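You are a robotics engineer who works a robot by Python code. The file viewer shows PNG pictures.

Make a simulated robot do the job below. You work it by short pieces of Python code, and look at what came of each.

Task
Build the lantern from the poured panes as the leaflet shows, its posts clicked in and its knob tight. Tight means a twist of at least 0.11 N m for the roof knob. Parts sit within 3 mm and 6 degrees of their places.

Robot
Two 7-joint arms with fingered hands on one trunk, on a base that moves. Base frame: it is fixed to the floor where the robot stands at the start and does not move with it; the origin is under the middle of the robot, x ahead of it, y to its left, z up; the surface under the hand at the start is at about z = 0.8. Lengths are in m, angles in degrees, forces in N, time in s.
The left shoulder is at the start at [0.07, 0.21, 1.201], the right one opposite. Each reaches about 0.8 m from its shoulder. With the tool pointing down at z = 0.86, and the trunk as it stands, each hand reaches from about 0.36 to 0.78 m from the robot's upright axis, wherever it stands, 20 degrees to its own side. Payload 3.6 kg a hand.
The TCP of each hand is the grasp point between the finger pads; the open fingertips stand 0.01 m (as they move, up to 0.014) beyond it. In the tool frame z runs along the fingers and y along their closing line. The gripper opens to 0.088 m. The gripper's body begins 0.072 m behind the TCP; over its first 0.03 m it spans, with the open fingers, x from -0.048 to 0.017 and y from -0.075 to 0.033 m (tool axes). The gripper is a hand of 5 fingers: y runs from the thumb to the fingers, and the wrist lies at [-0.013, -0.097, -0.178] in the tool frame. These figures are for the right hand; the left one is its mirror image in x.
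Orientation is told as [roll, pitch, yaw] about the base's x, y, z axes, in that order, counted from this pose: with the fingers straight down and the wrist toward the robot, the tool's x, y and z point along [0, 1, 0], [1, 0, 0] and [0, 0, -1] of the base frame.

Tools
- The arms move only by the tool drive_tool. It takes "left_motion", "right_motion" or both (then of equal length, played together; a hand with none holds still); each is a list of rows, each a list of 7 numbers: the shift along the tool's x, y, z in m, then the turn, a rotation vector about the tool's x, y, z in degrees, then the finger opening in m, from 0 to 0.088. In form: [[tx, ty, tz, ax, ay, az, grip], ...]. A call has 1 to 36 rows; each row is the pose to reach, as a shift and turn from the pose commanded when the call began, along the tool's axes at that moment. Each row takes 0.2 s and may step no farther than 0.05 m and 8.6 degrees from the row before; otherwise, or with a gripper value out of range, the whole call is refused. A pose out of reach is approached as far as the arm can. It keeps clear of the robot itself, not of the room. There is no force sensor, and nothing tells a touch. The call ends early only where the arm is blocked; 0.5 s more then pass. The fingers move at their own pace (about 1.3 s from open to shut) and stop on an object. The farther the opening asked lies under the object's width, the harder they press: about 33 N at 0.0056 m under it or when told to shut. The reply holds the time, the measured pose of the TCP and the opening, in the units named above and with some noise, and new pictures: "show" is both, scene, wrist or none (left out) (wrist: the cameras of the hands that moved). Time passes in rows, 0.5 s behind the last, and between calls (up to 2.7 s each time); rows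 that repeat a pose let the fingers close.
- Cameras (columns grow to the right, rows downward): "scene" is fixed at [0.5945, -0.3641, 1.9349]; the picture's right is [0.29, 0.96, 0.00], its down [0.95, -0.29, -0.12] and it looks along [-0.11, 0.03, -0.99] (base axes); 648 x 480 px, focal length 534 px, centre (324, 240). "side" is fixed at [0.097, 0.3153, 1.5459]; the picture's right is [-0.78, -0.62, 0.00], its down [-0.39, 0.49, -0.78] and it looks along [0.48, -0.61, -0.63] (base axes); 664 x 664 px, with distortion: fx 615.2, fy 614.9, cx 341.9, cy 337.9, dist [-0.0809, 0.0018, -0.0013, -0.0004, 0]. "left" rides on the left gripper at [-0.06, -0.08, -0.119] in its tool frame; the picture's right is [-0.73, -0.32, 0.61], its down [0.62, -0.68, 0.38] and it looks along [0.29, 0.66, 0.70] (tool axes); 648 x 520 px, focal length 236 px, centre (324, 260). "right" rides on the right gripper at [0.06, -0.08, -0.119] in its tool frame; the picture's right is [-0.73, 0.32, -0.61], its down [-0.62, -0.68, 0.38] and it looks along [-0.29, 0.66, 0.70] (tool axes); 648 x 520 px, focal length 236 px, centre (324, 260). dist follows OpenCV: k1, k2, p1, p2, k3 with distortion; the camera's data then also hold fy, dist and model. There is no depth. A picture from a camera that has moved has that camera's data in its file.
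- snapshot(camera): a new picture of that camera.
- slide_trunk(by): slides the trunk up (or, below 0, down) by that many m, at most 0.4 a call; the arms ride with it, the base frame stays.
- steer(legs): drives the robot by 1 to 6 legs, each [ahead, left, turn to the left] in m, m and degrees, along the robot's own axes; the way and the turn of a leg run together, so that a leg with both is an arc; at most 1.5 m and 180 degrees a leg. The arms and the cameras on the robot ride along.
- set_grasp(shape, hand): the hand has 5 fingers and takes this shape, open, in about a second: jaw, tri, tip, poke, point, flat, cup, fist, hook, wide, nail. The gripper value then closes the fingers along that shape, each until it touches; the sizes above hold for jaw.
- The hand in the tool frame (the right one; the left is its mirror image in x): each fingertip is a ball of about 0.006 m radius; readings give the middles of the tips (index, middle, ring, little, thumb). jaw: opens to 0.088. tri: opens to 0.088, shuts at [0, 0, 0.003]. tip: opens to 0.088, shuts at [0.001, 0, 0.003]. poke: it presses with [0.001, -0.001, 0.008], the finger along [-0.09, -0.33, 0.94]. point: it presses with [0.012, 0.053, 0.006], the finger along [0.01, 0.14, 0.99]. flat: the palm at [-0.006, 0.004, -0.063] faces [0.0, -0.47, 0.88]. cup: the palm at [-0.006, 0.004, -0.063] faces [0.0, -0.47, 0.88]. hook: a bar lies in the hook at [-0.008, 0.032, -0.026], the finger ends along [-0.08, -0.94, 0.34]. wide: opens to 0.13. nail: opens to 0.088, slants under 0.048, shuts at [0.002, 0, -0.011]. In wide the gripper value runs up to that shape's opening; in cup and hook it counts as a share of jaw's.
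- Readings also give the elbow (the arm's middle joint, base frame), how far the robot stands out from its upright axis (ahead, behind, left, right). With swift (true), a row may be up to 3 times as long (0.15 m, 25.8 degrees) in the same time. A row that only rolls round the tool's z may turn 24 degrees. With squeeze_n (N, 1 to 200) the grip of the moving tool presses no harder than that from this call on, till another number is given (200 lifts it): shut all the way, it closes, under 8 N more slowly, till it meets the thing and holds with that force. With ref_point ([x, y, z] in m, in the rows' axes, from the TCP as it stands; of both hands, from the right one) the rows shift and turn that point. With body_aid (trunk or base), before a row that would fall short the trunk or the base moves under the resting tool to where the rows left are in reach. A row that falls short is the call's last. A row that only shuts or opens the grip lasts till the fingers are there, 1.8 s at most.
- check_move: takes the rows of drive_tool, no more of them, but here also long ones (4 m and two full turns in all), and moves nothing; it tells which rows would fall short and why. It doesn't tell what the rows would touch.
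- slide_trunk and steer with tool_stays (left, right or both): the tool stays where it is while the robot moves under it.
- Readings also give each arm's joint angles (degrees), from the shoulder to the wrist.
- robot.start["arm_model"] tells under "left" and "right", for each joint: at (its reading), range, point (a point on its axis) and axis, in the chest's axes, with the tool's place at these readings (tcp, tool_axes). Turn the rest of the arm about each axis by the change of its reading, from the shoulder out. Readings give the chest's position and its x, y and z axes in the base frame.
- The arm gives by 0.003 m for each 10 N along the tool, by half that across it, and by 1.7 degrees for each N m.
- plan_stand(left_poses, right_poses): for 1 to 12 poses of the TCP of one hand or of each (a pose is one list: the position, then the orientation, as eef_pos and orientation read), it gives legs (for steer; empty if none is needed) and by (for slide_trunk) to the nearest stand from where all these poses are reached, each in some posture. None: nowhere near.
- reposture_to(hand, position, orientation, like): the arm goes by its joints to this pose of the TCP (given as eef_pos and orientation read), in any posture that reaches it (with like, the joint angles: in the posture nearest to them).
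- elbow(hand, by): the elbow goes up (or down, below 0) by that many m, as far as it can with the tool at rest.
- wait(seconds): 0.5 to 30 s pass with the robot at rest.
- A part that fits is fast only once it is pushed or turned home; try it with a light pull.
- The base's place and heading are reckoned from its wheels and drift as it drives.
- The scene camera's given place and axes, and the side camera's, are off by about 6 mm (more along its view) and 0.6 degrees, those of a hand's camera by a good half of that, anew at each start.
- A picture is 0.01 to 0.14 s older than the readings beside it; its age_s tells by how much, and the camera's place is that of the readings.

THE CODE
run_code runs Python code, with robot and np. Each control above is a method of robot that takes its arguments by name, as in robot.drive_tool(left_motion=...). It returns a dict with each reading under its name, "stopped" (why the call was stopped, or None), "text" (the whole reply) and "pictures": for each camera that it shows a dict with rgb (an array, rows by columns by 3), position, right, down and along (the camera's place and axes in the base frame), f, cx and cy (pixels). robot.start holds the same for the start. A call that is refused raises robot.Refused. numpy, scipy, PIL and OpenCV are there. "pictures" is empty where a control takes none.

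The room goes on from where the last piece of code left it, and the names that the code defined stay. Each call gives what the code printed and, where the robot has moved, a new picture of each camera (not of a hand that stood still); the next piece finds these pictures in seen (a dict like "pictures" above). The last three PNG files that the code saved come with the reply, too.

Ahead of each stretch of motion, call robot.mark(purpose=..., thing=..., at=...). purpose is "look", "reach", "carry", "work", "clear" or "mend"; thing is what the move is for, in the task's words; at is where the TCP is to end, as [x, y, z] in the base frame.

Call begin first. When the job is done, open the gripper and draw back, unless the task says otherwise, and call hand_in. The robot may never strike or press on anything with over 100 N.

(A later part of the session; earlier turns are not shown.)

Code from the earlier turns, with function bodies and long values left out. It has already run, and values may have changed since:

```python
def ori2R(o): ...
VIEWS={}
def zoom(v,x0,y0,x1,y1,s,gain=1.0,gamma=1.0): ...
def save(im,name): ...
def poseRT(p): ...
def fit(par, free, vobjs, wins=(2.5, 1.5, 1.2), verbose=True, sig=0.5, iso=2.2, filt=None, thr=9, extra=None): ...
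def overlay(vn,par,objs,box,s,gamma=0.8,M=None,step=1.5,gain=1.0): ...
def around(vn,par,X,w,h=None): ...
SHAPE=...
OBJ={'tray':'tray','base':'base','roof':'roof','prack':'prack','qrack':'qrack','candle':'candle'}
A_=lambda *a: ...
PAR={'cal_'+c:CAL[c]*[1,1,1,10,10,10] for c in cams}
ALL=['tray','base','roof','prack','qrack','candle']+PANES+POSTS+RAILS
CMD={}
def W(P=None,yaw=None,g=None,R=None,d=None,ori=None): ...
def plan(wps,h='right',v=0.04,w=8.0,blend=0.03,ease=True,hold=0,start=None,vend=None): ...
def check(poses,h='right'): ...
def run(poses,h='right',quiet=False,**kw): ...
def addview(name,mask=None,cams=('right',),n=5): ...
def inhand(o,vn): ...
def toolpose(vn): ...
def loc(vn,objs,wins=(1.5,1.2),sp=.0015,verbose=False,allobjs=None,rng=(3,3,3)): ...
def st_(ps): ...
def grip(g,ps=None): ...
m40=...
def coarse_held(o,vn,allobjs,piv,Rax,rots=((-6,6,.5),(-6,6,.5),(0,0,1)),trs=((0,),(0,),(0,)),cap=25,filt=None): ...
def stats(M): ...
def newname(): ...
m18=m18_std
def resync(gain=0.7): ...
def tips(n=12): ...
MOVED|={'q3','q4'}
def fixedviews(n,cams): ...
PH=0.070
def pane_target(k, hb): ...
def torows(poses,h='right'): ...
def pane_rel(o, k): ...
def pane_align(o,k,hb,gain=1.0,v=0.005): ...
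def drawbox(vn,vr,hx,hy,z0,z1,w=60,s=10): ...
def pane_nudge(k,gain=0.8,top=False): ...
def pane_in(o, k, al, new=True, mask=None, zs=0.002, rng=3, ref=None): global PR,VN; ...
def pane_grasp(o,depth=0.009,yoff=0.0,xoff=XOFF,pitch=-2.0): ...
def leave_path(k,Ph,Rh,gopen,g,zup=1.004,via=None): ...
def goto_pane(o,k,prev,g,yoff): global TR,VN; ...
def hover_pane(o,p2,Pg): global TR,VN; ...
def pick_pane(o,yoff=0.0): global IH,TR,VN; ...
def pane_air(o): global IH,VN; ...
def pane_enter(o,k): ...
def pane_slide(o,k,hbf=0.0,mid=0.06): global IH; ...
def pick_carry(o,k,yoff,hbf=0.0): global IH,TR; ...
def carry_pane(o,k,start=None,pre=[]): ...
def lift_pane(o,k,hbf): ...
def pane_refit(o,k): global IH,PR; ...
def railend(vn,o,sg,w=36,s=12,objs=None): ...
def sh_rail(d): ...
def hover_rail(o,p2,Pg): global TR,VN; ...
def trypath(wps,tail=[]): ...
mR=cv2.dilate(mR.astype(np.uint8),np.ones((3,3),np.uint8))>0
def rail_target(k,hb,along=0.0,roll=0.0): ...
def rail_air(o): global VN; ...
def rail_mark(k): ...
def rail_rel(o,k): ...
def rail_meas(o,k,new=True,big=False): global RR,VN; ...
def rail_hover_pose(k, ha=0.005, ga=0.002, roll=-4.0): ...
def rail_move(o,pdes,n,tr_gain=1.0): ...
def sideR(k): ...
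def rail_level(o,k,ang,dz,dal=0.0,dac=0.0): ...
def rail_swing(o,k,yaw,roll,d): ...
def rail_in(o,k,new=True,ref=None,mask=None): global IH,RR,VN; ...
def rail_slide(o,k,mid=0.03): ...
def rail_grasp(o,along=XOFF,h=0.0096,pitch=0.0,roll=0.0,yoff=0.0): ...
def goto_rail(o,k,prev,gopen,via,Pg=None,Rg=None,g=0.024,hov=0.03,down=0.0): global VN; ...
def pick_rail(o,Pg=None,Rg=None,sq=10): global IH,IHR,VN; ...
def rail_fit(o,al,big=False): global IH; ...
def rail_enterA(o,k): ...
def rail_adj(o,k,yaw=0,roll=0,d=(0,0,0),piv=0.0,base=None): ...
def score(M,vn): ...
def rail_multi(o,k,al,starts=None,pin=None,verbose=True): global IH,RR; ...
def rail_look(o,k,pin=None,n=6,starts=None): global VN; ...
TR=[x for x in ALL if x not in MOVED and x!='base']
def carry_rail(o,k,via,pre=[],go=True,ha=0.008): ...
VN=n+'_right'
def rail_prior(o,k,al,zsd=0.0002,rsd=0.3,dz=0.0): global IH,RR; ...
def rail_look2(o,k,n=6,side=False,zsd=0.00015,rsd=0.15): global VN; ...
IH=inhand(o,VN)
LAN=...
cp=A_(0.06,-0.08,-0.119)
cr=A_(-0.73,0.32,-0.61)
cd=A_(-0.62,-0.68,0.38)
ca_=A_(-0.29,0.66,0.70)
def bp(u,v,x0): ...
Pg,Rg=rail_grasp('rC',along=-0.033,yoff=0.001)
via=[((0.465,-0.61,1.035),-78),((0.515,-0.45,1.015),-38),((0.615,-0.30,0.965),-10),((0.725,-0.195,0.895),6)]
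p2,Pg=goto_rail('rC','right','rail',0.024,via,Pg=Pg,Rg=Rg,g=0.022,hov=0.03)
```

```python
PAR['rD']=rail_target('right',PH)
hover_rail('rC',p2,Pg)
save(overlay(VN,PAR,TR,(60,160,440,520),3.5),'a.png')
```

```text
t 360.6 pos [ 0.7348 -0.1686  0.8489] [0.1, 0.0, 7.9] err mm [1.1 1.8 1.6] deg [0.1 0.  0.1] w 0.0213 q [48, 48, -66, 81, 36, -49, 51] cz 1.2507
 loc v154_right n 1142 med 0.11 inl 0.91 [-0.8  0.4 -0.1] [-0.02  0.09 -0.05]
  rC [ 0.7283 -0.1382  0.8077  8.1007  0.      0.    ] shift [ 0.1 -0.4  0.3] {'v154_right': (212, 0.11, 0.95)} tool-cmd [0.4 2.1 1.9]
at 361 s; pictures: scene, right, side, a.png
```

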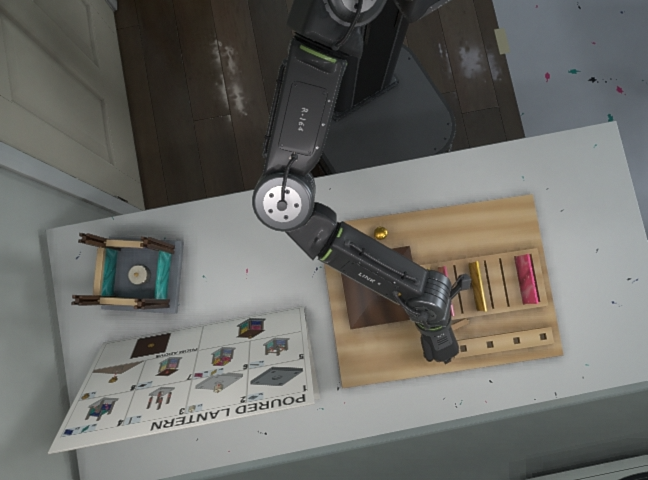

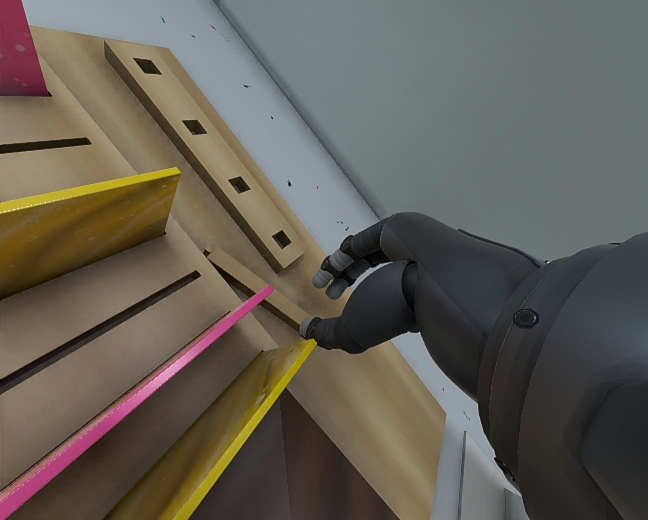

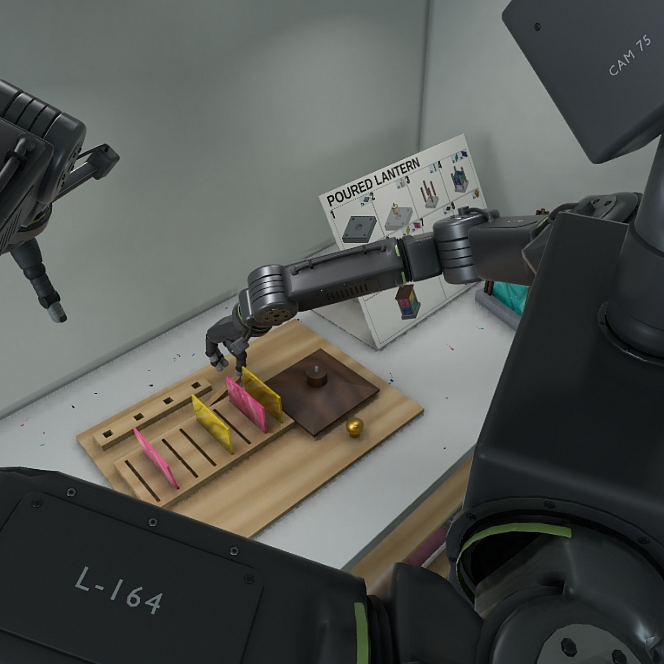

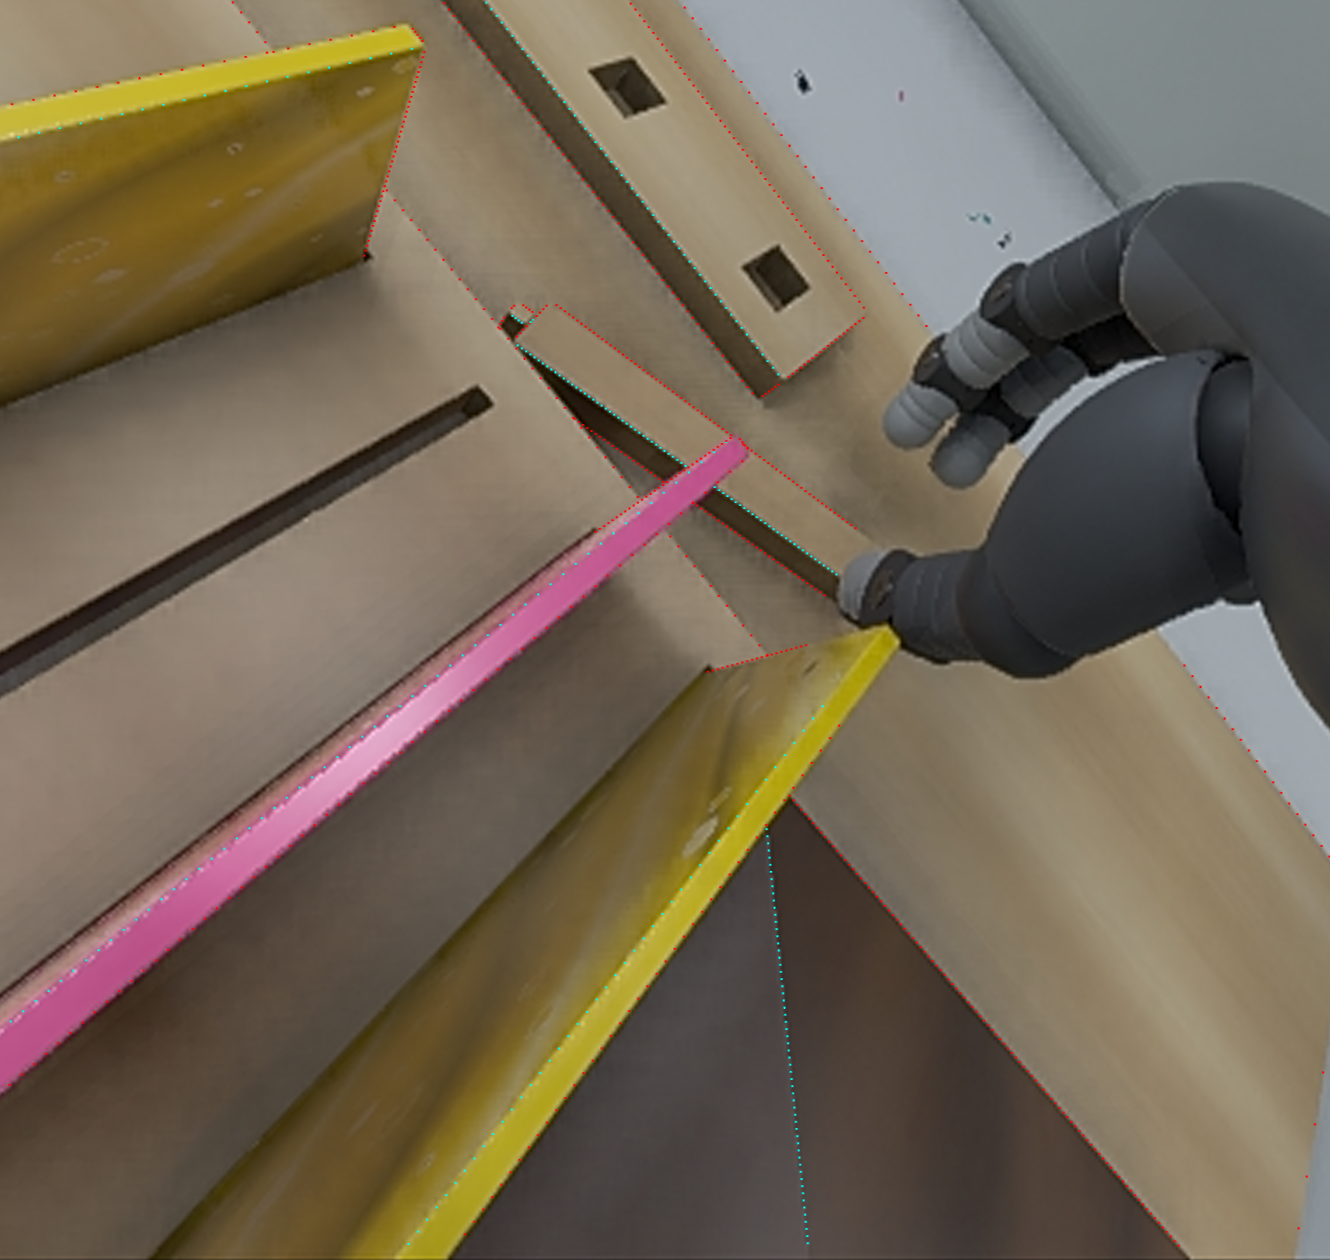

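```python
o='rC'
Pg,Rg=rail_grasp(o,along=-0.0335,yoff=0.0018,h=0.0098); Rg=ori2R([0,0,PAR[o][3]-2.0])
pick_rail(o,Pg,Rg,sq=10)
print('yaw %.1f roll %.1f'%(np.degrees(IH[0][1,1]),np.degrees(IH[0][0,2])))
save(overlay(VN,PAR,TR,(130,160,440,460),4),'a.png')
```

```text
t 363.2 pos [ 0.7358 -0.1714  0.819 ] [0.1, -0.2, 5.9] err mm [ 1.  -0.3  1.5] deg [ 0.1 -0.2 -0.2] w 0.0035 q [45, 45, -66, 76, 33, -46, 52] cz 1.2503
 loc v155_right n 1131 med 0.13 inl 0.88 [-0.3 -0.2  0.5] [-0.07 -0.07 -0.07]
  rC [ 0.7278 -0.1383  0.8076  8.4599 -0.0538  0.4665] inhand [33.8 -4.  11.7] {'v155_right': (189, 0.12, 0.96)} tool-cmd [ 0.5 -0.3  1.8] [[6.7, 5.5, 6.1], [-9.6, 6.8, 5.1], [-2.4, -13.6, 5.1]]
yaw -2.5 roll 0.1
at 363 s; pictures: scene, right, side, a.png
```

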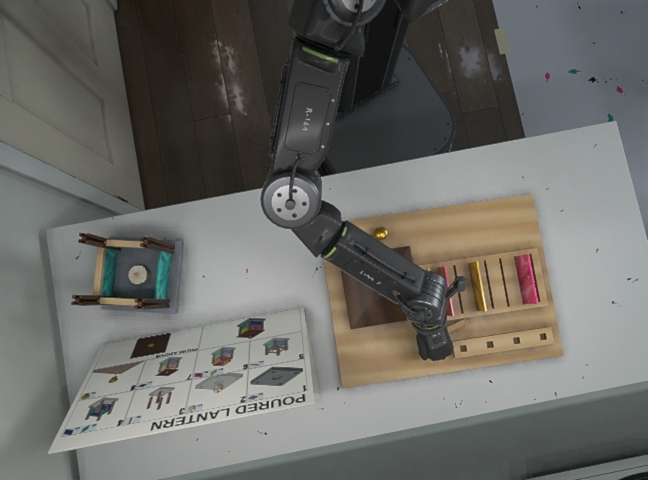

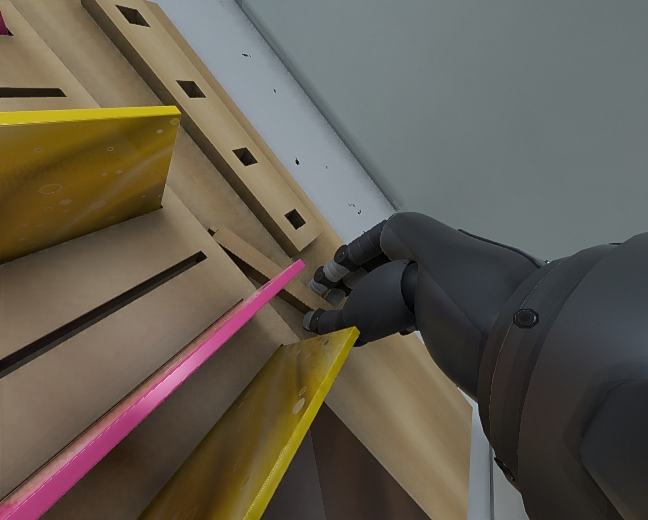

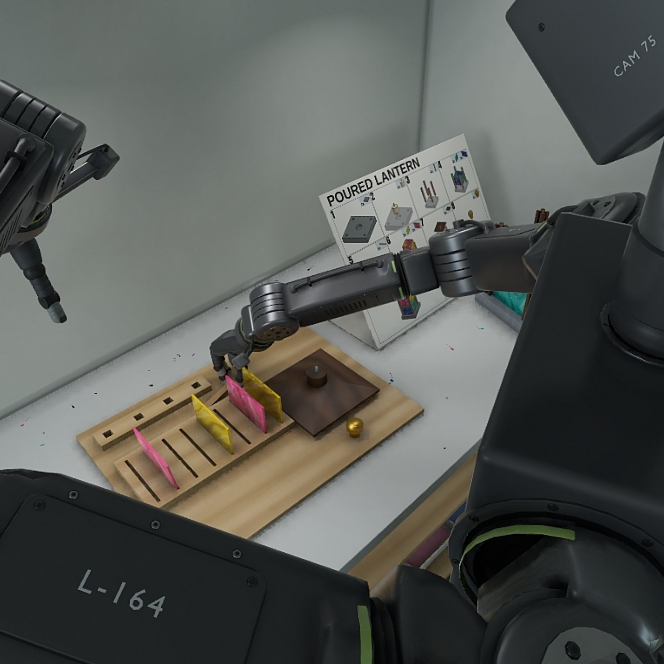

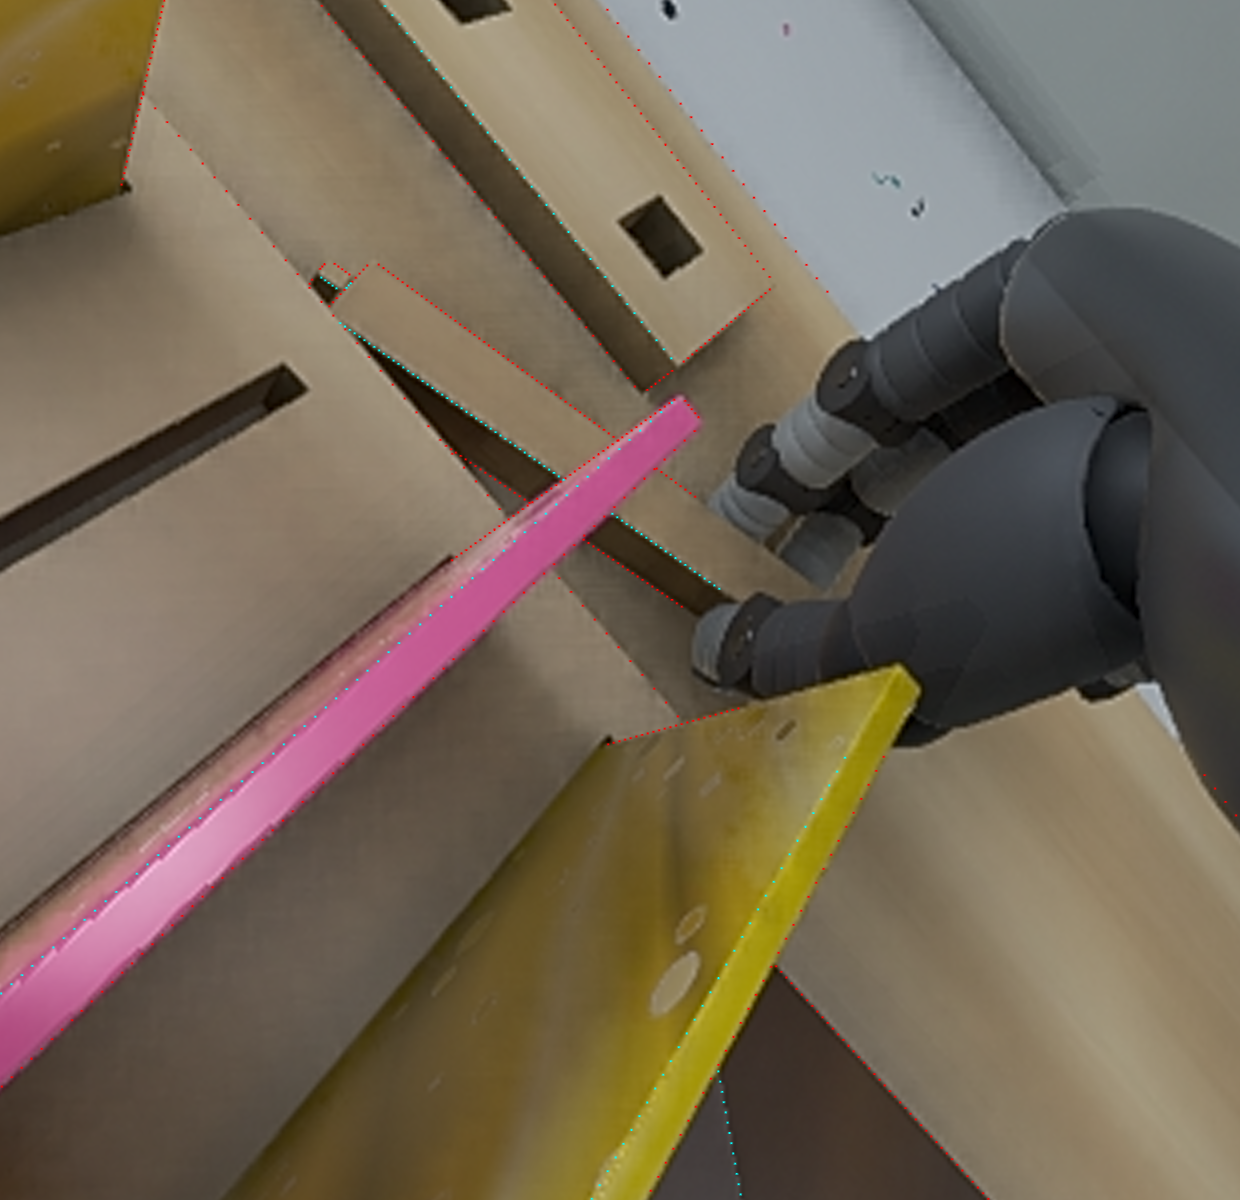

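```python
ax=ori2R([0,0,PAR[o][3]])[:,0]; c=CMD['right']['P'].copy(); dr=-ax*0.056
robot.mark(purpose='carry',thing='rail',at=list(c+dr))
p1=plan([W(c+dr*0.15+[0.0003,0,0.001]),W(c+dr*0.85+[0.0005,0,0.001]),W(c+dr+[0.0005,0,-0.0003])],v=0.015,blend=0)
PAR[o][:3]+=dr
Pg2,Rg2=rail_grasp(o,yoff=0.0012,h=0.0098); Rg2=ori2R([0,0,PAR[o][3]-2.0])
p2=grip(0.024,p1); p2+=plan([W(st_(p2)['P']+ax*0.008+[0,0,0.003]),W(Pg2+[0,0,0.003],R=Rg2)],v=0.018,start=st_(p2),blend=0)
assert check(p1+p2).startswith('every')
run(p1)
robot.mark(purpose='reach',thing='rail',at=list(Pg2)); run(p2)
n=newname(); addview(n,m18|m40,('right',),n=4); VN=n+'_right'
loc(VN,[x for x in TR if x!=o],allobjs=TR); Rp,tp=poseRT(PAR[o])
coarse_held(o,VN,TR,tp,Rp,rots=((0,0,1),(0,0,1),(-5,5,.5)),trs=(np.arange(-4,4.1,.5),np.arange(-4,4.1,1),(0,)))
M,SD=fit(PAR,{o:([0,1,3],None,[.001,.001,1])},{VN:([o],TR)},wins=(1.5,1.2),verbose=False,thr=5); PAR[o][2]=0.8077; PAR[o][4:]=0
print(np.round(PAR[o],4),stats(M),'tool-cmd',np.round((toolpose(VN)[0]-CMD['right']['P'])*1000,1),np.round(inhand(o,VN)[1]*1000,1))
save(overlay(VN,PAR,TR,(130,160,440,460),4),'a.png')
```

```text
t 364.9 pos [ 0.7449 -0.2264  0.8201] [0.1, -0.3, 5.9] err mm [1.3 0.1 2.9] deg [ 0.1 -0.3 -0.2] w 0.0044 q [46, 50, -67, 72, 40, -40, 46] cz 1.2506
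t 367.4 pos [ 0.7364 -0.1814  0.8183] [-0.1, -0.1, 6.4] err mm [ 1.2 -1.8 -2.1] deg [-0.1 -0.1 -0.1] w 0.0226 q [45, 46, -66, 76, 34, -45, 51] cz 1.2517
 loc v156_right n 1074 med 0.16 inl 0.92 [-0.1  0.8 -1. ] [ 0.03 -0.08  0.  ]
[ 0.7337 -0.1979  0.8077  3.4548  0.      0.    ] {'v156_right': (27, 0.33, 0.67)} tool-cmd [ 1.3 -2.6 -1.5] [-15.2  -4.6  11.1]
at 368 s; pictures: scene, right, side, a.png
```

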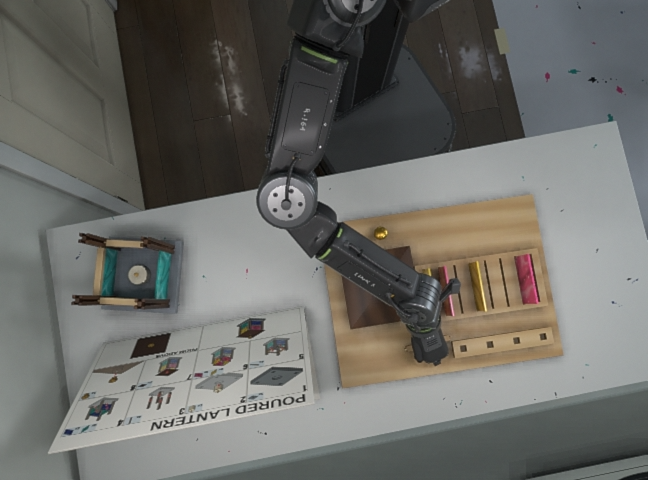

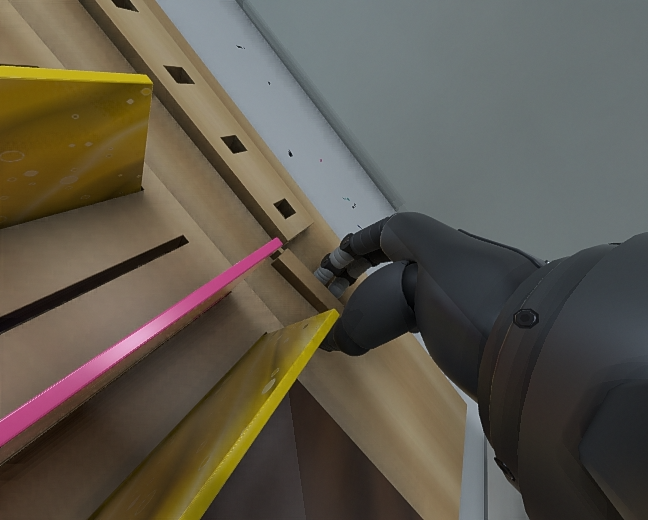

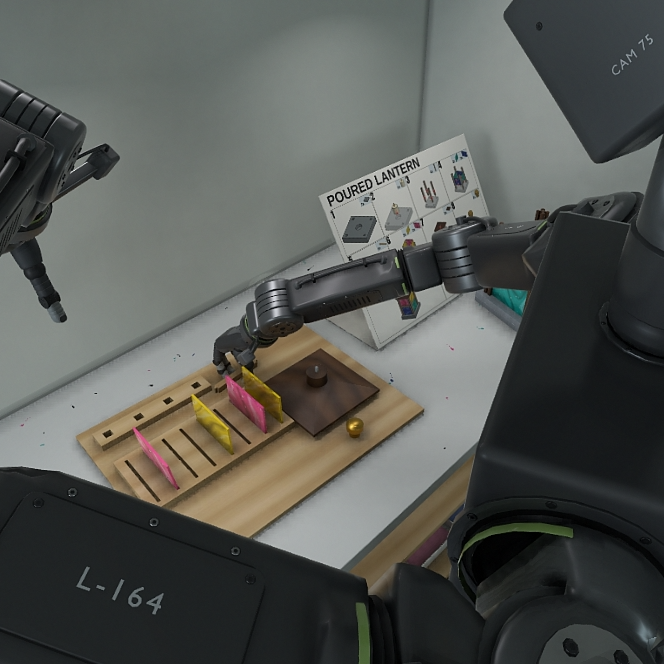

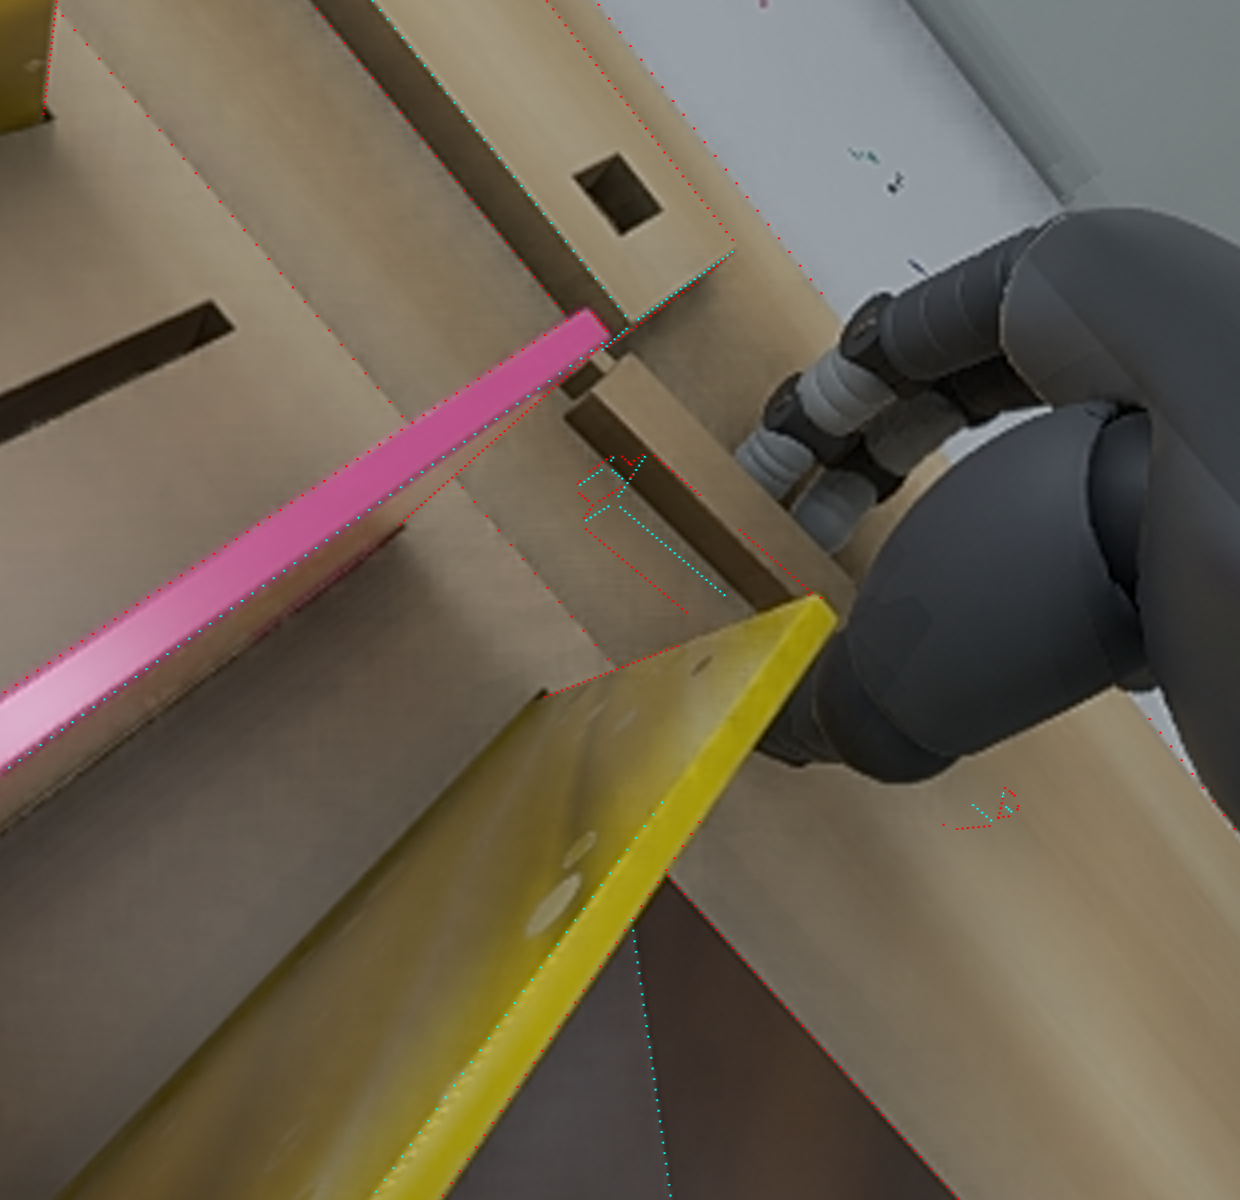

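```python
PAR[o]=A_(0.7400,-0.1865,0.8077,-3,0,0); Rp,tp=poseRT(PAR[o])
coarse_held(o,VN,TR,tp+Rp@A_(0,.04,0),Rp,rots=((0,0,1),(0,0,1),(-10,10,1)),trs=(np.arange(-8,8.1,.8),np.arange(-10,10.1,1),(0,)))
M,SD=fit(PAR,{o:([0,1,3],None,[.001,.001,1])},{VN:([o],TR)},wins=(1.5,1.2),verbose=False,thr=5)
IH=inhand(o,VN); print(np.round(PAR[o],4),stats(M),np.round(IH[1]*1000,1),'yaw %.1f'%np.degrees(IH[0][1,1]),np.round(tips(3)*1000,1)[[0,1,4]].tolist())
save(overlay(VN,PAR,TR,(230,200,420,380),6),'a.png')
n=newname(); addview(n,m18|m40,('side','scene'),n=6); vs=fixedviews(n,['side','scene'])
for v_ in vs: loc(v_,[x for x in TR if x!=o],allobjs=TR)
save(np.hstack([overlay(v_,PAR,TR,around(v_,PAR,PAR[o][:3],70,70),10) for v_ in vs]),'b.png')
```

```text
[ 0.7419 -0.1845  0.8077 -1.8102  0.      0.    ] {'v156_right': (158, 0.17, 0.94)} [-2.9  5.  11.2] yaw 8.3 [[6.1, 17.6, 5.0], [-8.6, 17.6, 5.0], [-2.8, -19.0, 4.4]]
 loc v157_side n 1353 med 0.10 inl 0.95 [-0.1 -0.2  0. ] [-0.01  0.01 -0.01]
 loc v157_scene n 1155 med 0.15 inl 0.85 [-0.  -0.4 -0.3] [-0.02  0.   -0.  ]
at 368 s; pictures: scene, side, a.png, b.png
```

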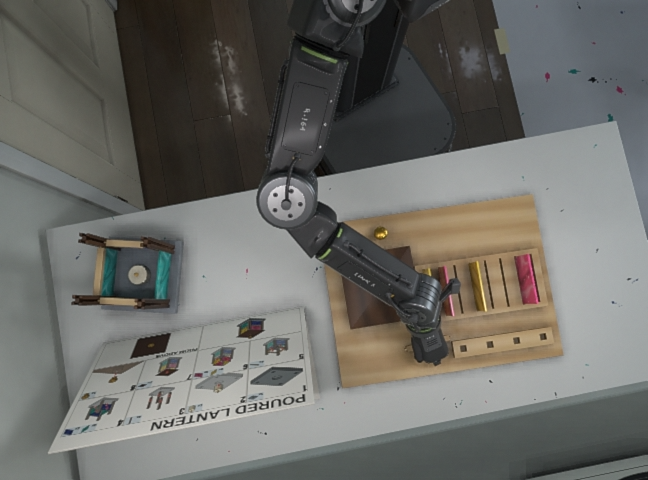

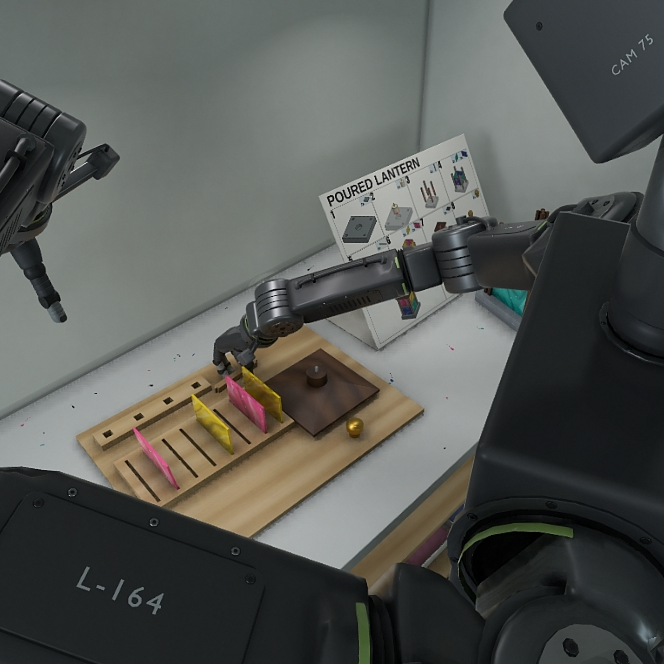

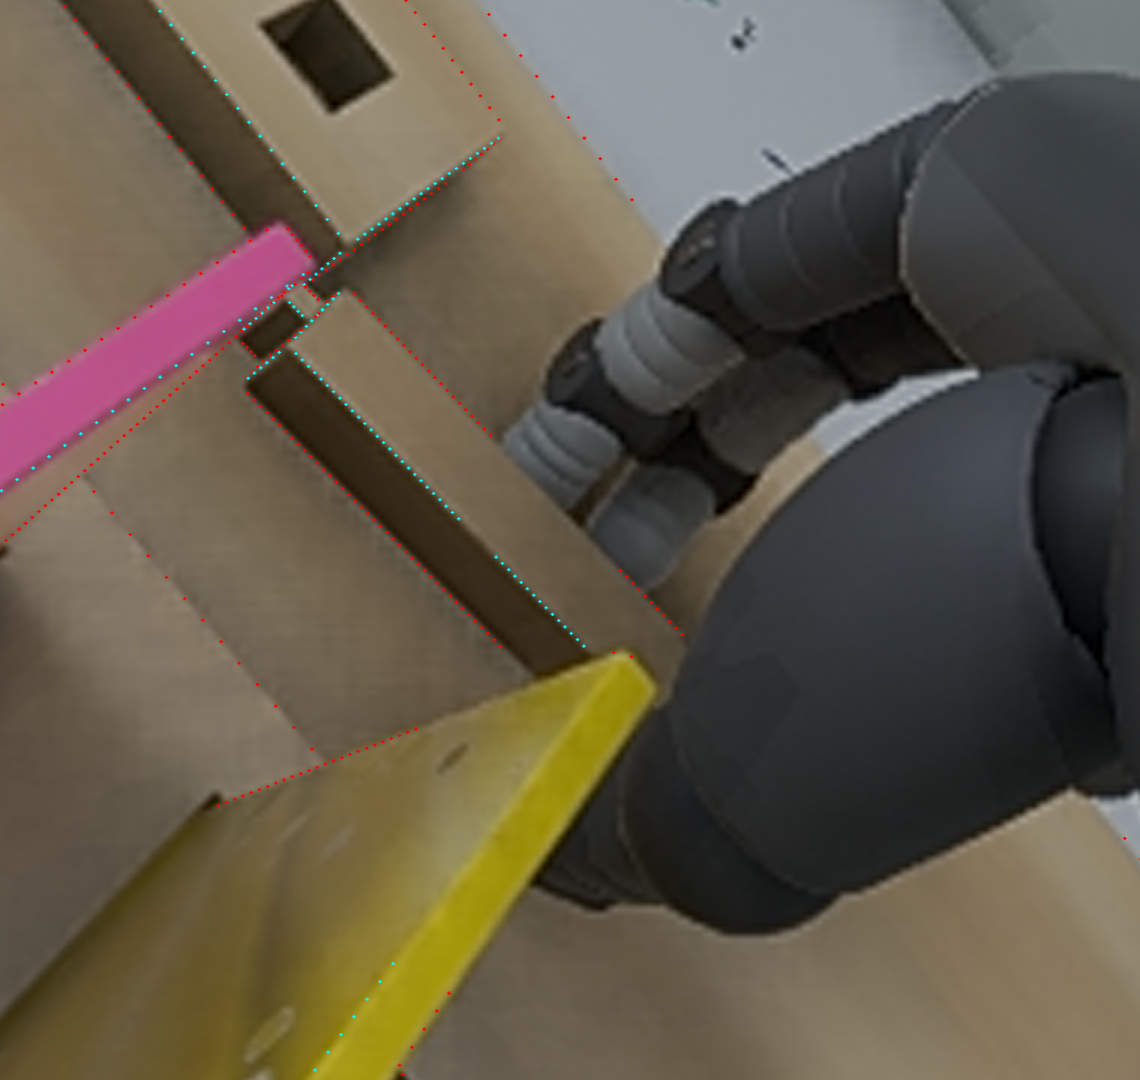

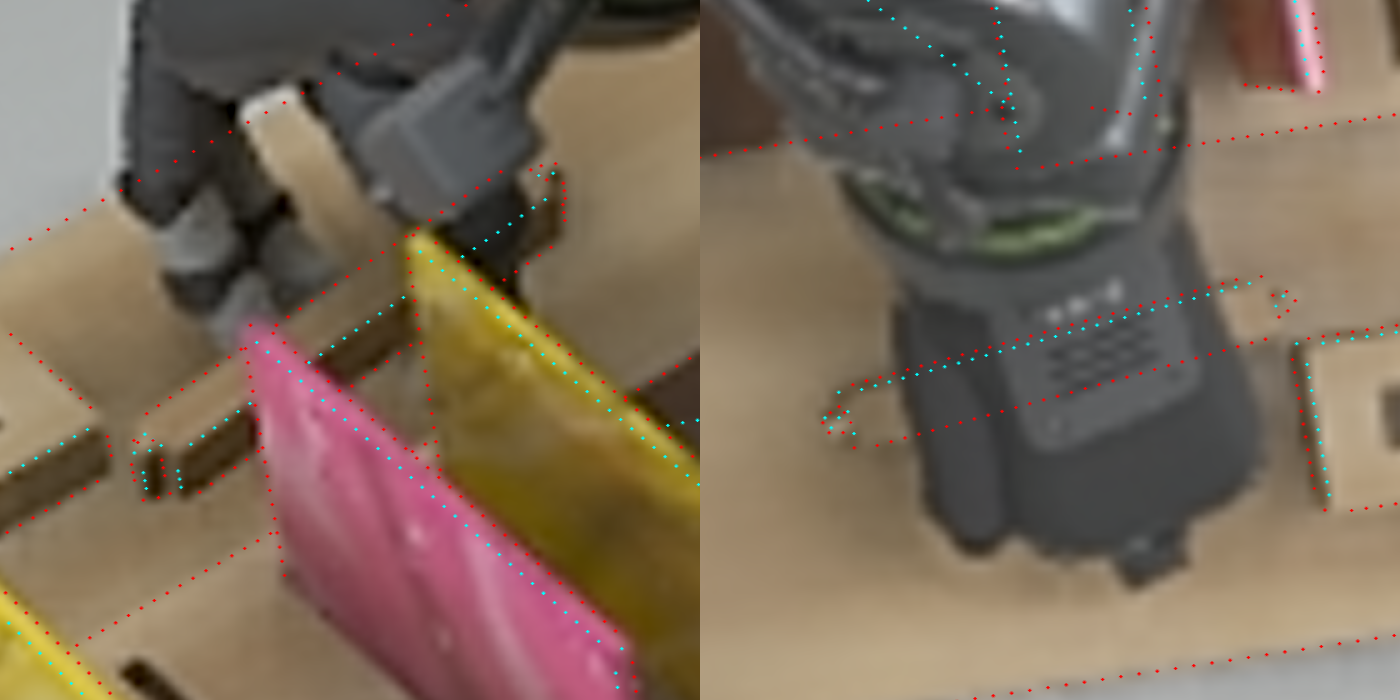

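```python
resync(0.8); c=CMD['right']
Pg,Rg=rail_grasp(o,along=0.0145,yoff=0.0012,h=0.0098); Rg=ori2R([0,0,PAR[o][3]-1.5]); print(Pg,c['P'])
robot.mark(purpose='reach',thing='rail',at=list(Pg))
p1=plan([W(c['P']+[0.0055,0.001,0.001],yaw=0.0),W(Pg+[0,0,0.001],R=Rg),W(Pg,R=Rg)],v=0.006,w=4,ease=False,blend=0); p1+=grip(0.0,p1)
assert check(p1).startswith('every'); print(len(p1))
run(p1,squeeze_n=12)
n=newname(); addview(n,mR,('right',),n=6); VN=n+'_right'
loc(VN,[x for x in TR if x!=o],allobjs=TR); Rp,tp=poseRT(PAR[o])
coarse_held(o,VN,TR,tp,Rp,rots=((0,0,1),(0,0,1),(-5,5,.5)),trs=(np.arange(-4,4.1,.5),(-3,-2,-1,0,1,2,3),(0,)))
M,SD=fit(PAR,{o:(range(6),None,[.001,.001,.0002,1,.3,2])},{VN:([o],TR)},wins=(1.3,1.2),verbose=False,thr=5); IH=IHR=inhand(o,VN)
print(' ',o,np.round(PAR[o],4),'inhand',np.round(IH[1]*1000,1),stats(M),'tool-cmd',np.round((toolpose(VN)[0]-CMD['right']['P'])*1000,1),np.round(tips(3)*1000,1)[[0,1,4]].tolist())
print('yaw %.1f roll %.1f'%(np.degrees(IH[0][1,1]),np.degrees(IH[0][0,2])))
save(overlay(VN,PAR,TR,(230,230,430,390),6),'a.png')
```

```text
[ 0.7435 -0.1701  0.8175] [ 0.7362 -0.1817  0.8192]
5
t 369.9 pos [ 0.7403 -0.1691  0.8215] [0.1, 0.1, -3.5] err mm [-3.2  1.   4. ] deg [ 0.1  0.1 -0.2] w 0.004 q [45, 42, -64, 74, 28, -53, 62] cz 1.2511
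 loc v158_right n 1018 med 0.12 inl 0.93 [ 1.3  0.3 -0.7] [0.01 0.04 0.01]
  rC [ 0.7371 -0.1844  0.8077 -0.1859 -0.053  -0.2938] inhand [-15.3  -2.8  12. ] {'v158_right': (96, 0.14, 0.85)} tool-cmd [-2.7  0.8  2.3] [[8.4, 4.6, 4.8], [-6.5, 5.5, 4.8], [-1.8, -15.9, 4.8]]
yaw -3.3 roll 0.0
at 370 s; pictures: scene, right, side, a.png
```

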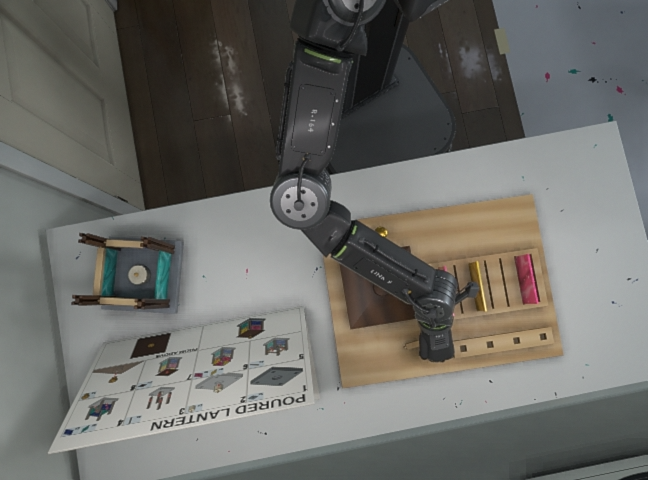

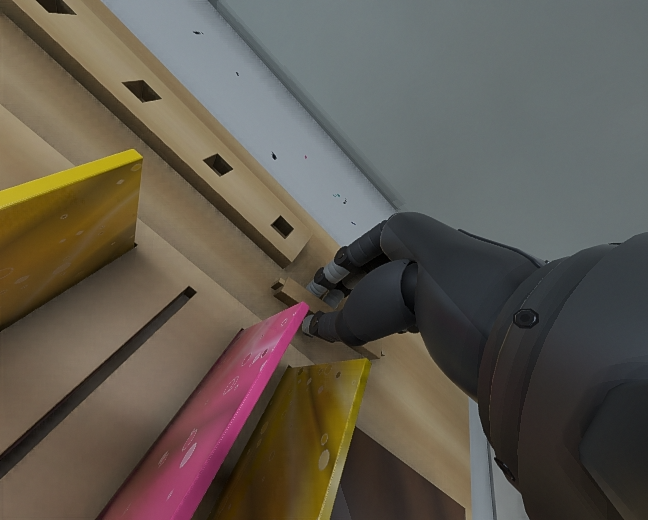

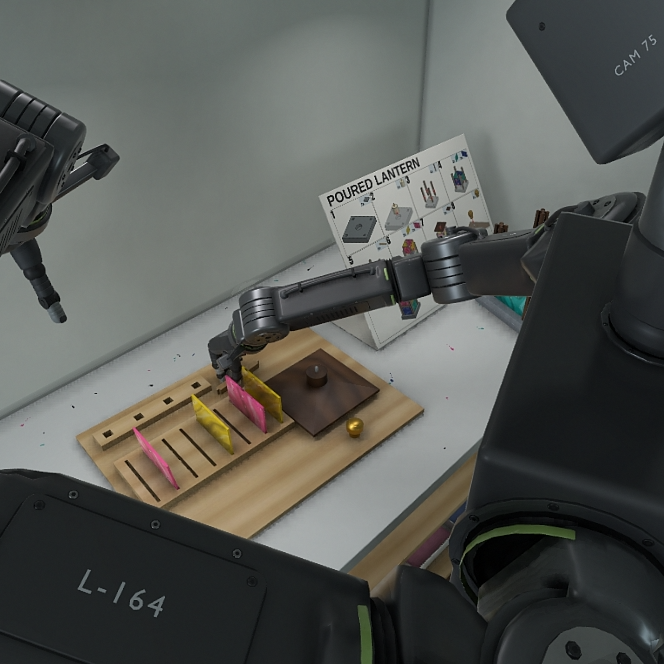

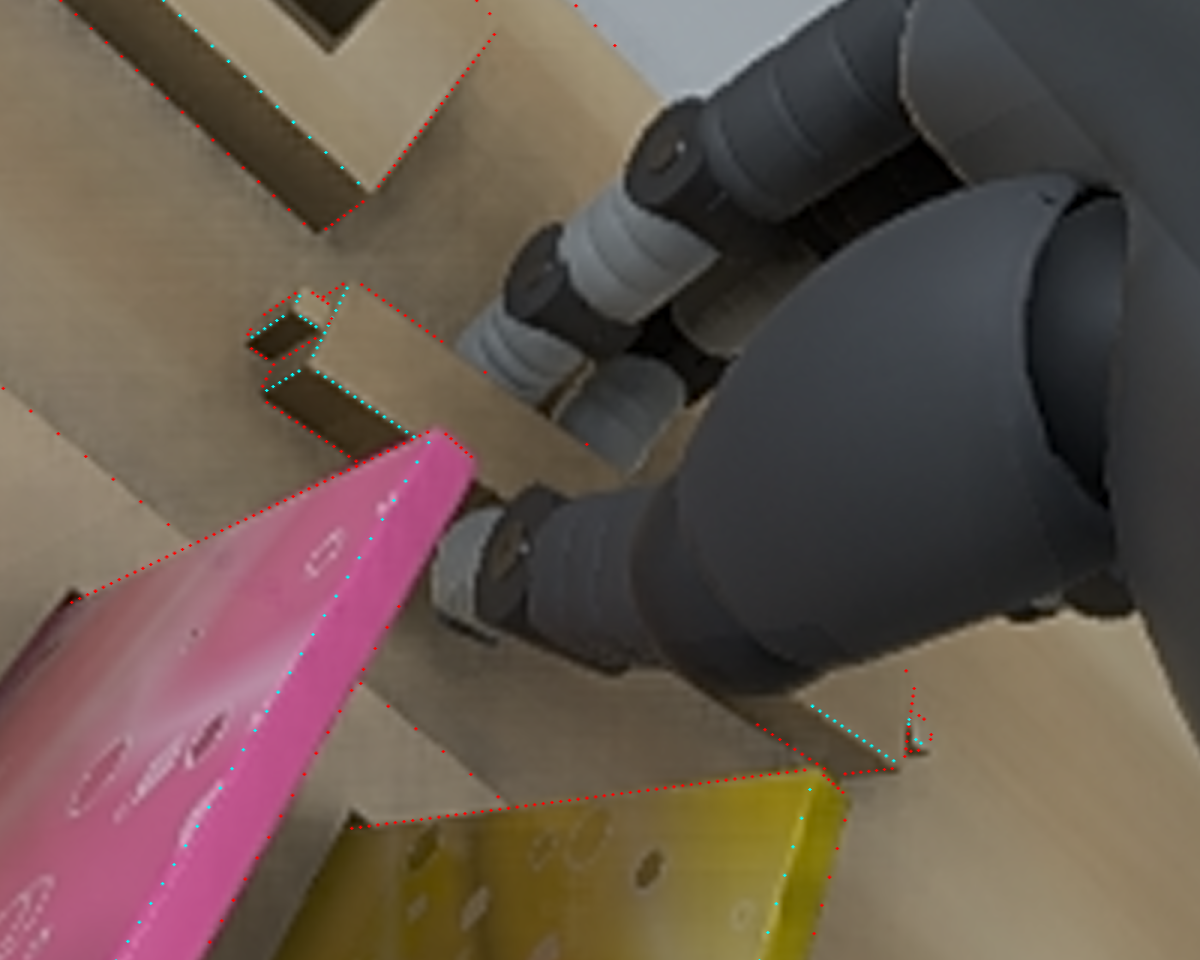

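```python
MOVED.add('rC'); TR=[x for x in ALL if x not in MOVED and x!='base']
c=CMD['right']['P'].copy(); k='left'
pre=plan([W(d=[0,-0.002,0.012])],v=0.008,ease=False)
via=[(c+[-0.002,-0.025,0.07],-4),((0.615,-0.30,0.965),-12),((0.52,-0.44,1.015),-40),((0.478,-0.55,1.03),-78)]
carry_rail(o,k,via,pre,go=False)
rail_mark(k)
def rail_look(o,k): rail_look2(o,k,side=True)
carry_rail(o,k,via,pre)
```

```text
25 every row is in reach
leaflet 0.082 0.093
25 every row is in reach
leaflet 0.082 0.093
t 375.8 pos [ 0.4652 -0.6627  1.003 ] [-4.0, 0.2, -113.5] err mm [-5.2  0.5  0.6] deg [ 0.   0.1 -0.1] w 0.003 q [11, 112, -54, 87, 83, -70, 119] cz 1.252
 loc v159_right n 1116 med 0.20 inl 0.91 [1.  2.3 0.4] [ 0.09 -0.26 -0.03]
    82 (119, 0.16, 0.82) ca 0.9 cb 1.6 ga 7.1 gb -5.2 za 163.5 zb 169.9 tilt 0.3 roll 4.0
    81 (117, 0.16, 0.82) ca 0.9 cb 1.7 ga 7.1 gb -5.2 za 163.5 zb 169.9 tilt 0.3 roll 4.0
    80 (118, 0.16, 0.81) ca 0.9 cb 1.7 ga 7.1 gb -5.2 za 163.5 zb 169.9 tilt 0.3 roll 4.0
   inhand [-16.1  -1.9  12. ] yaw -3.7 roll 0.1
   tool-cmd [-4.2  1.  -0.5]
 loc v159_side n 499 med 0.17 inl 0.87 [ 0.6  0.2 -0.4] [-0.01 -0.02 -0.06]
at 376 s; pictures: scene, right, side, b.png, c.png
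```

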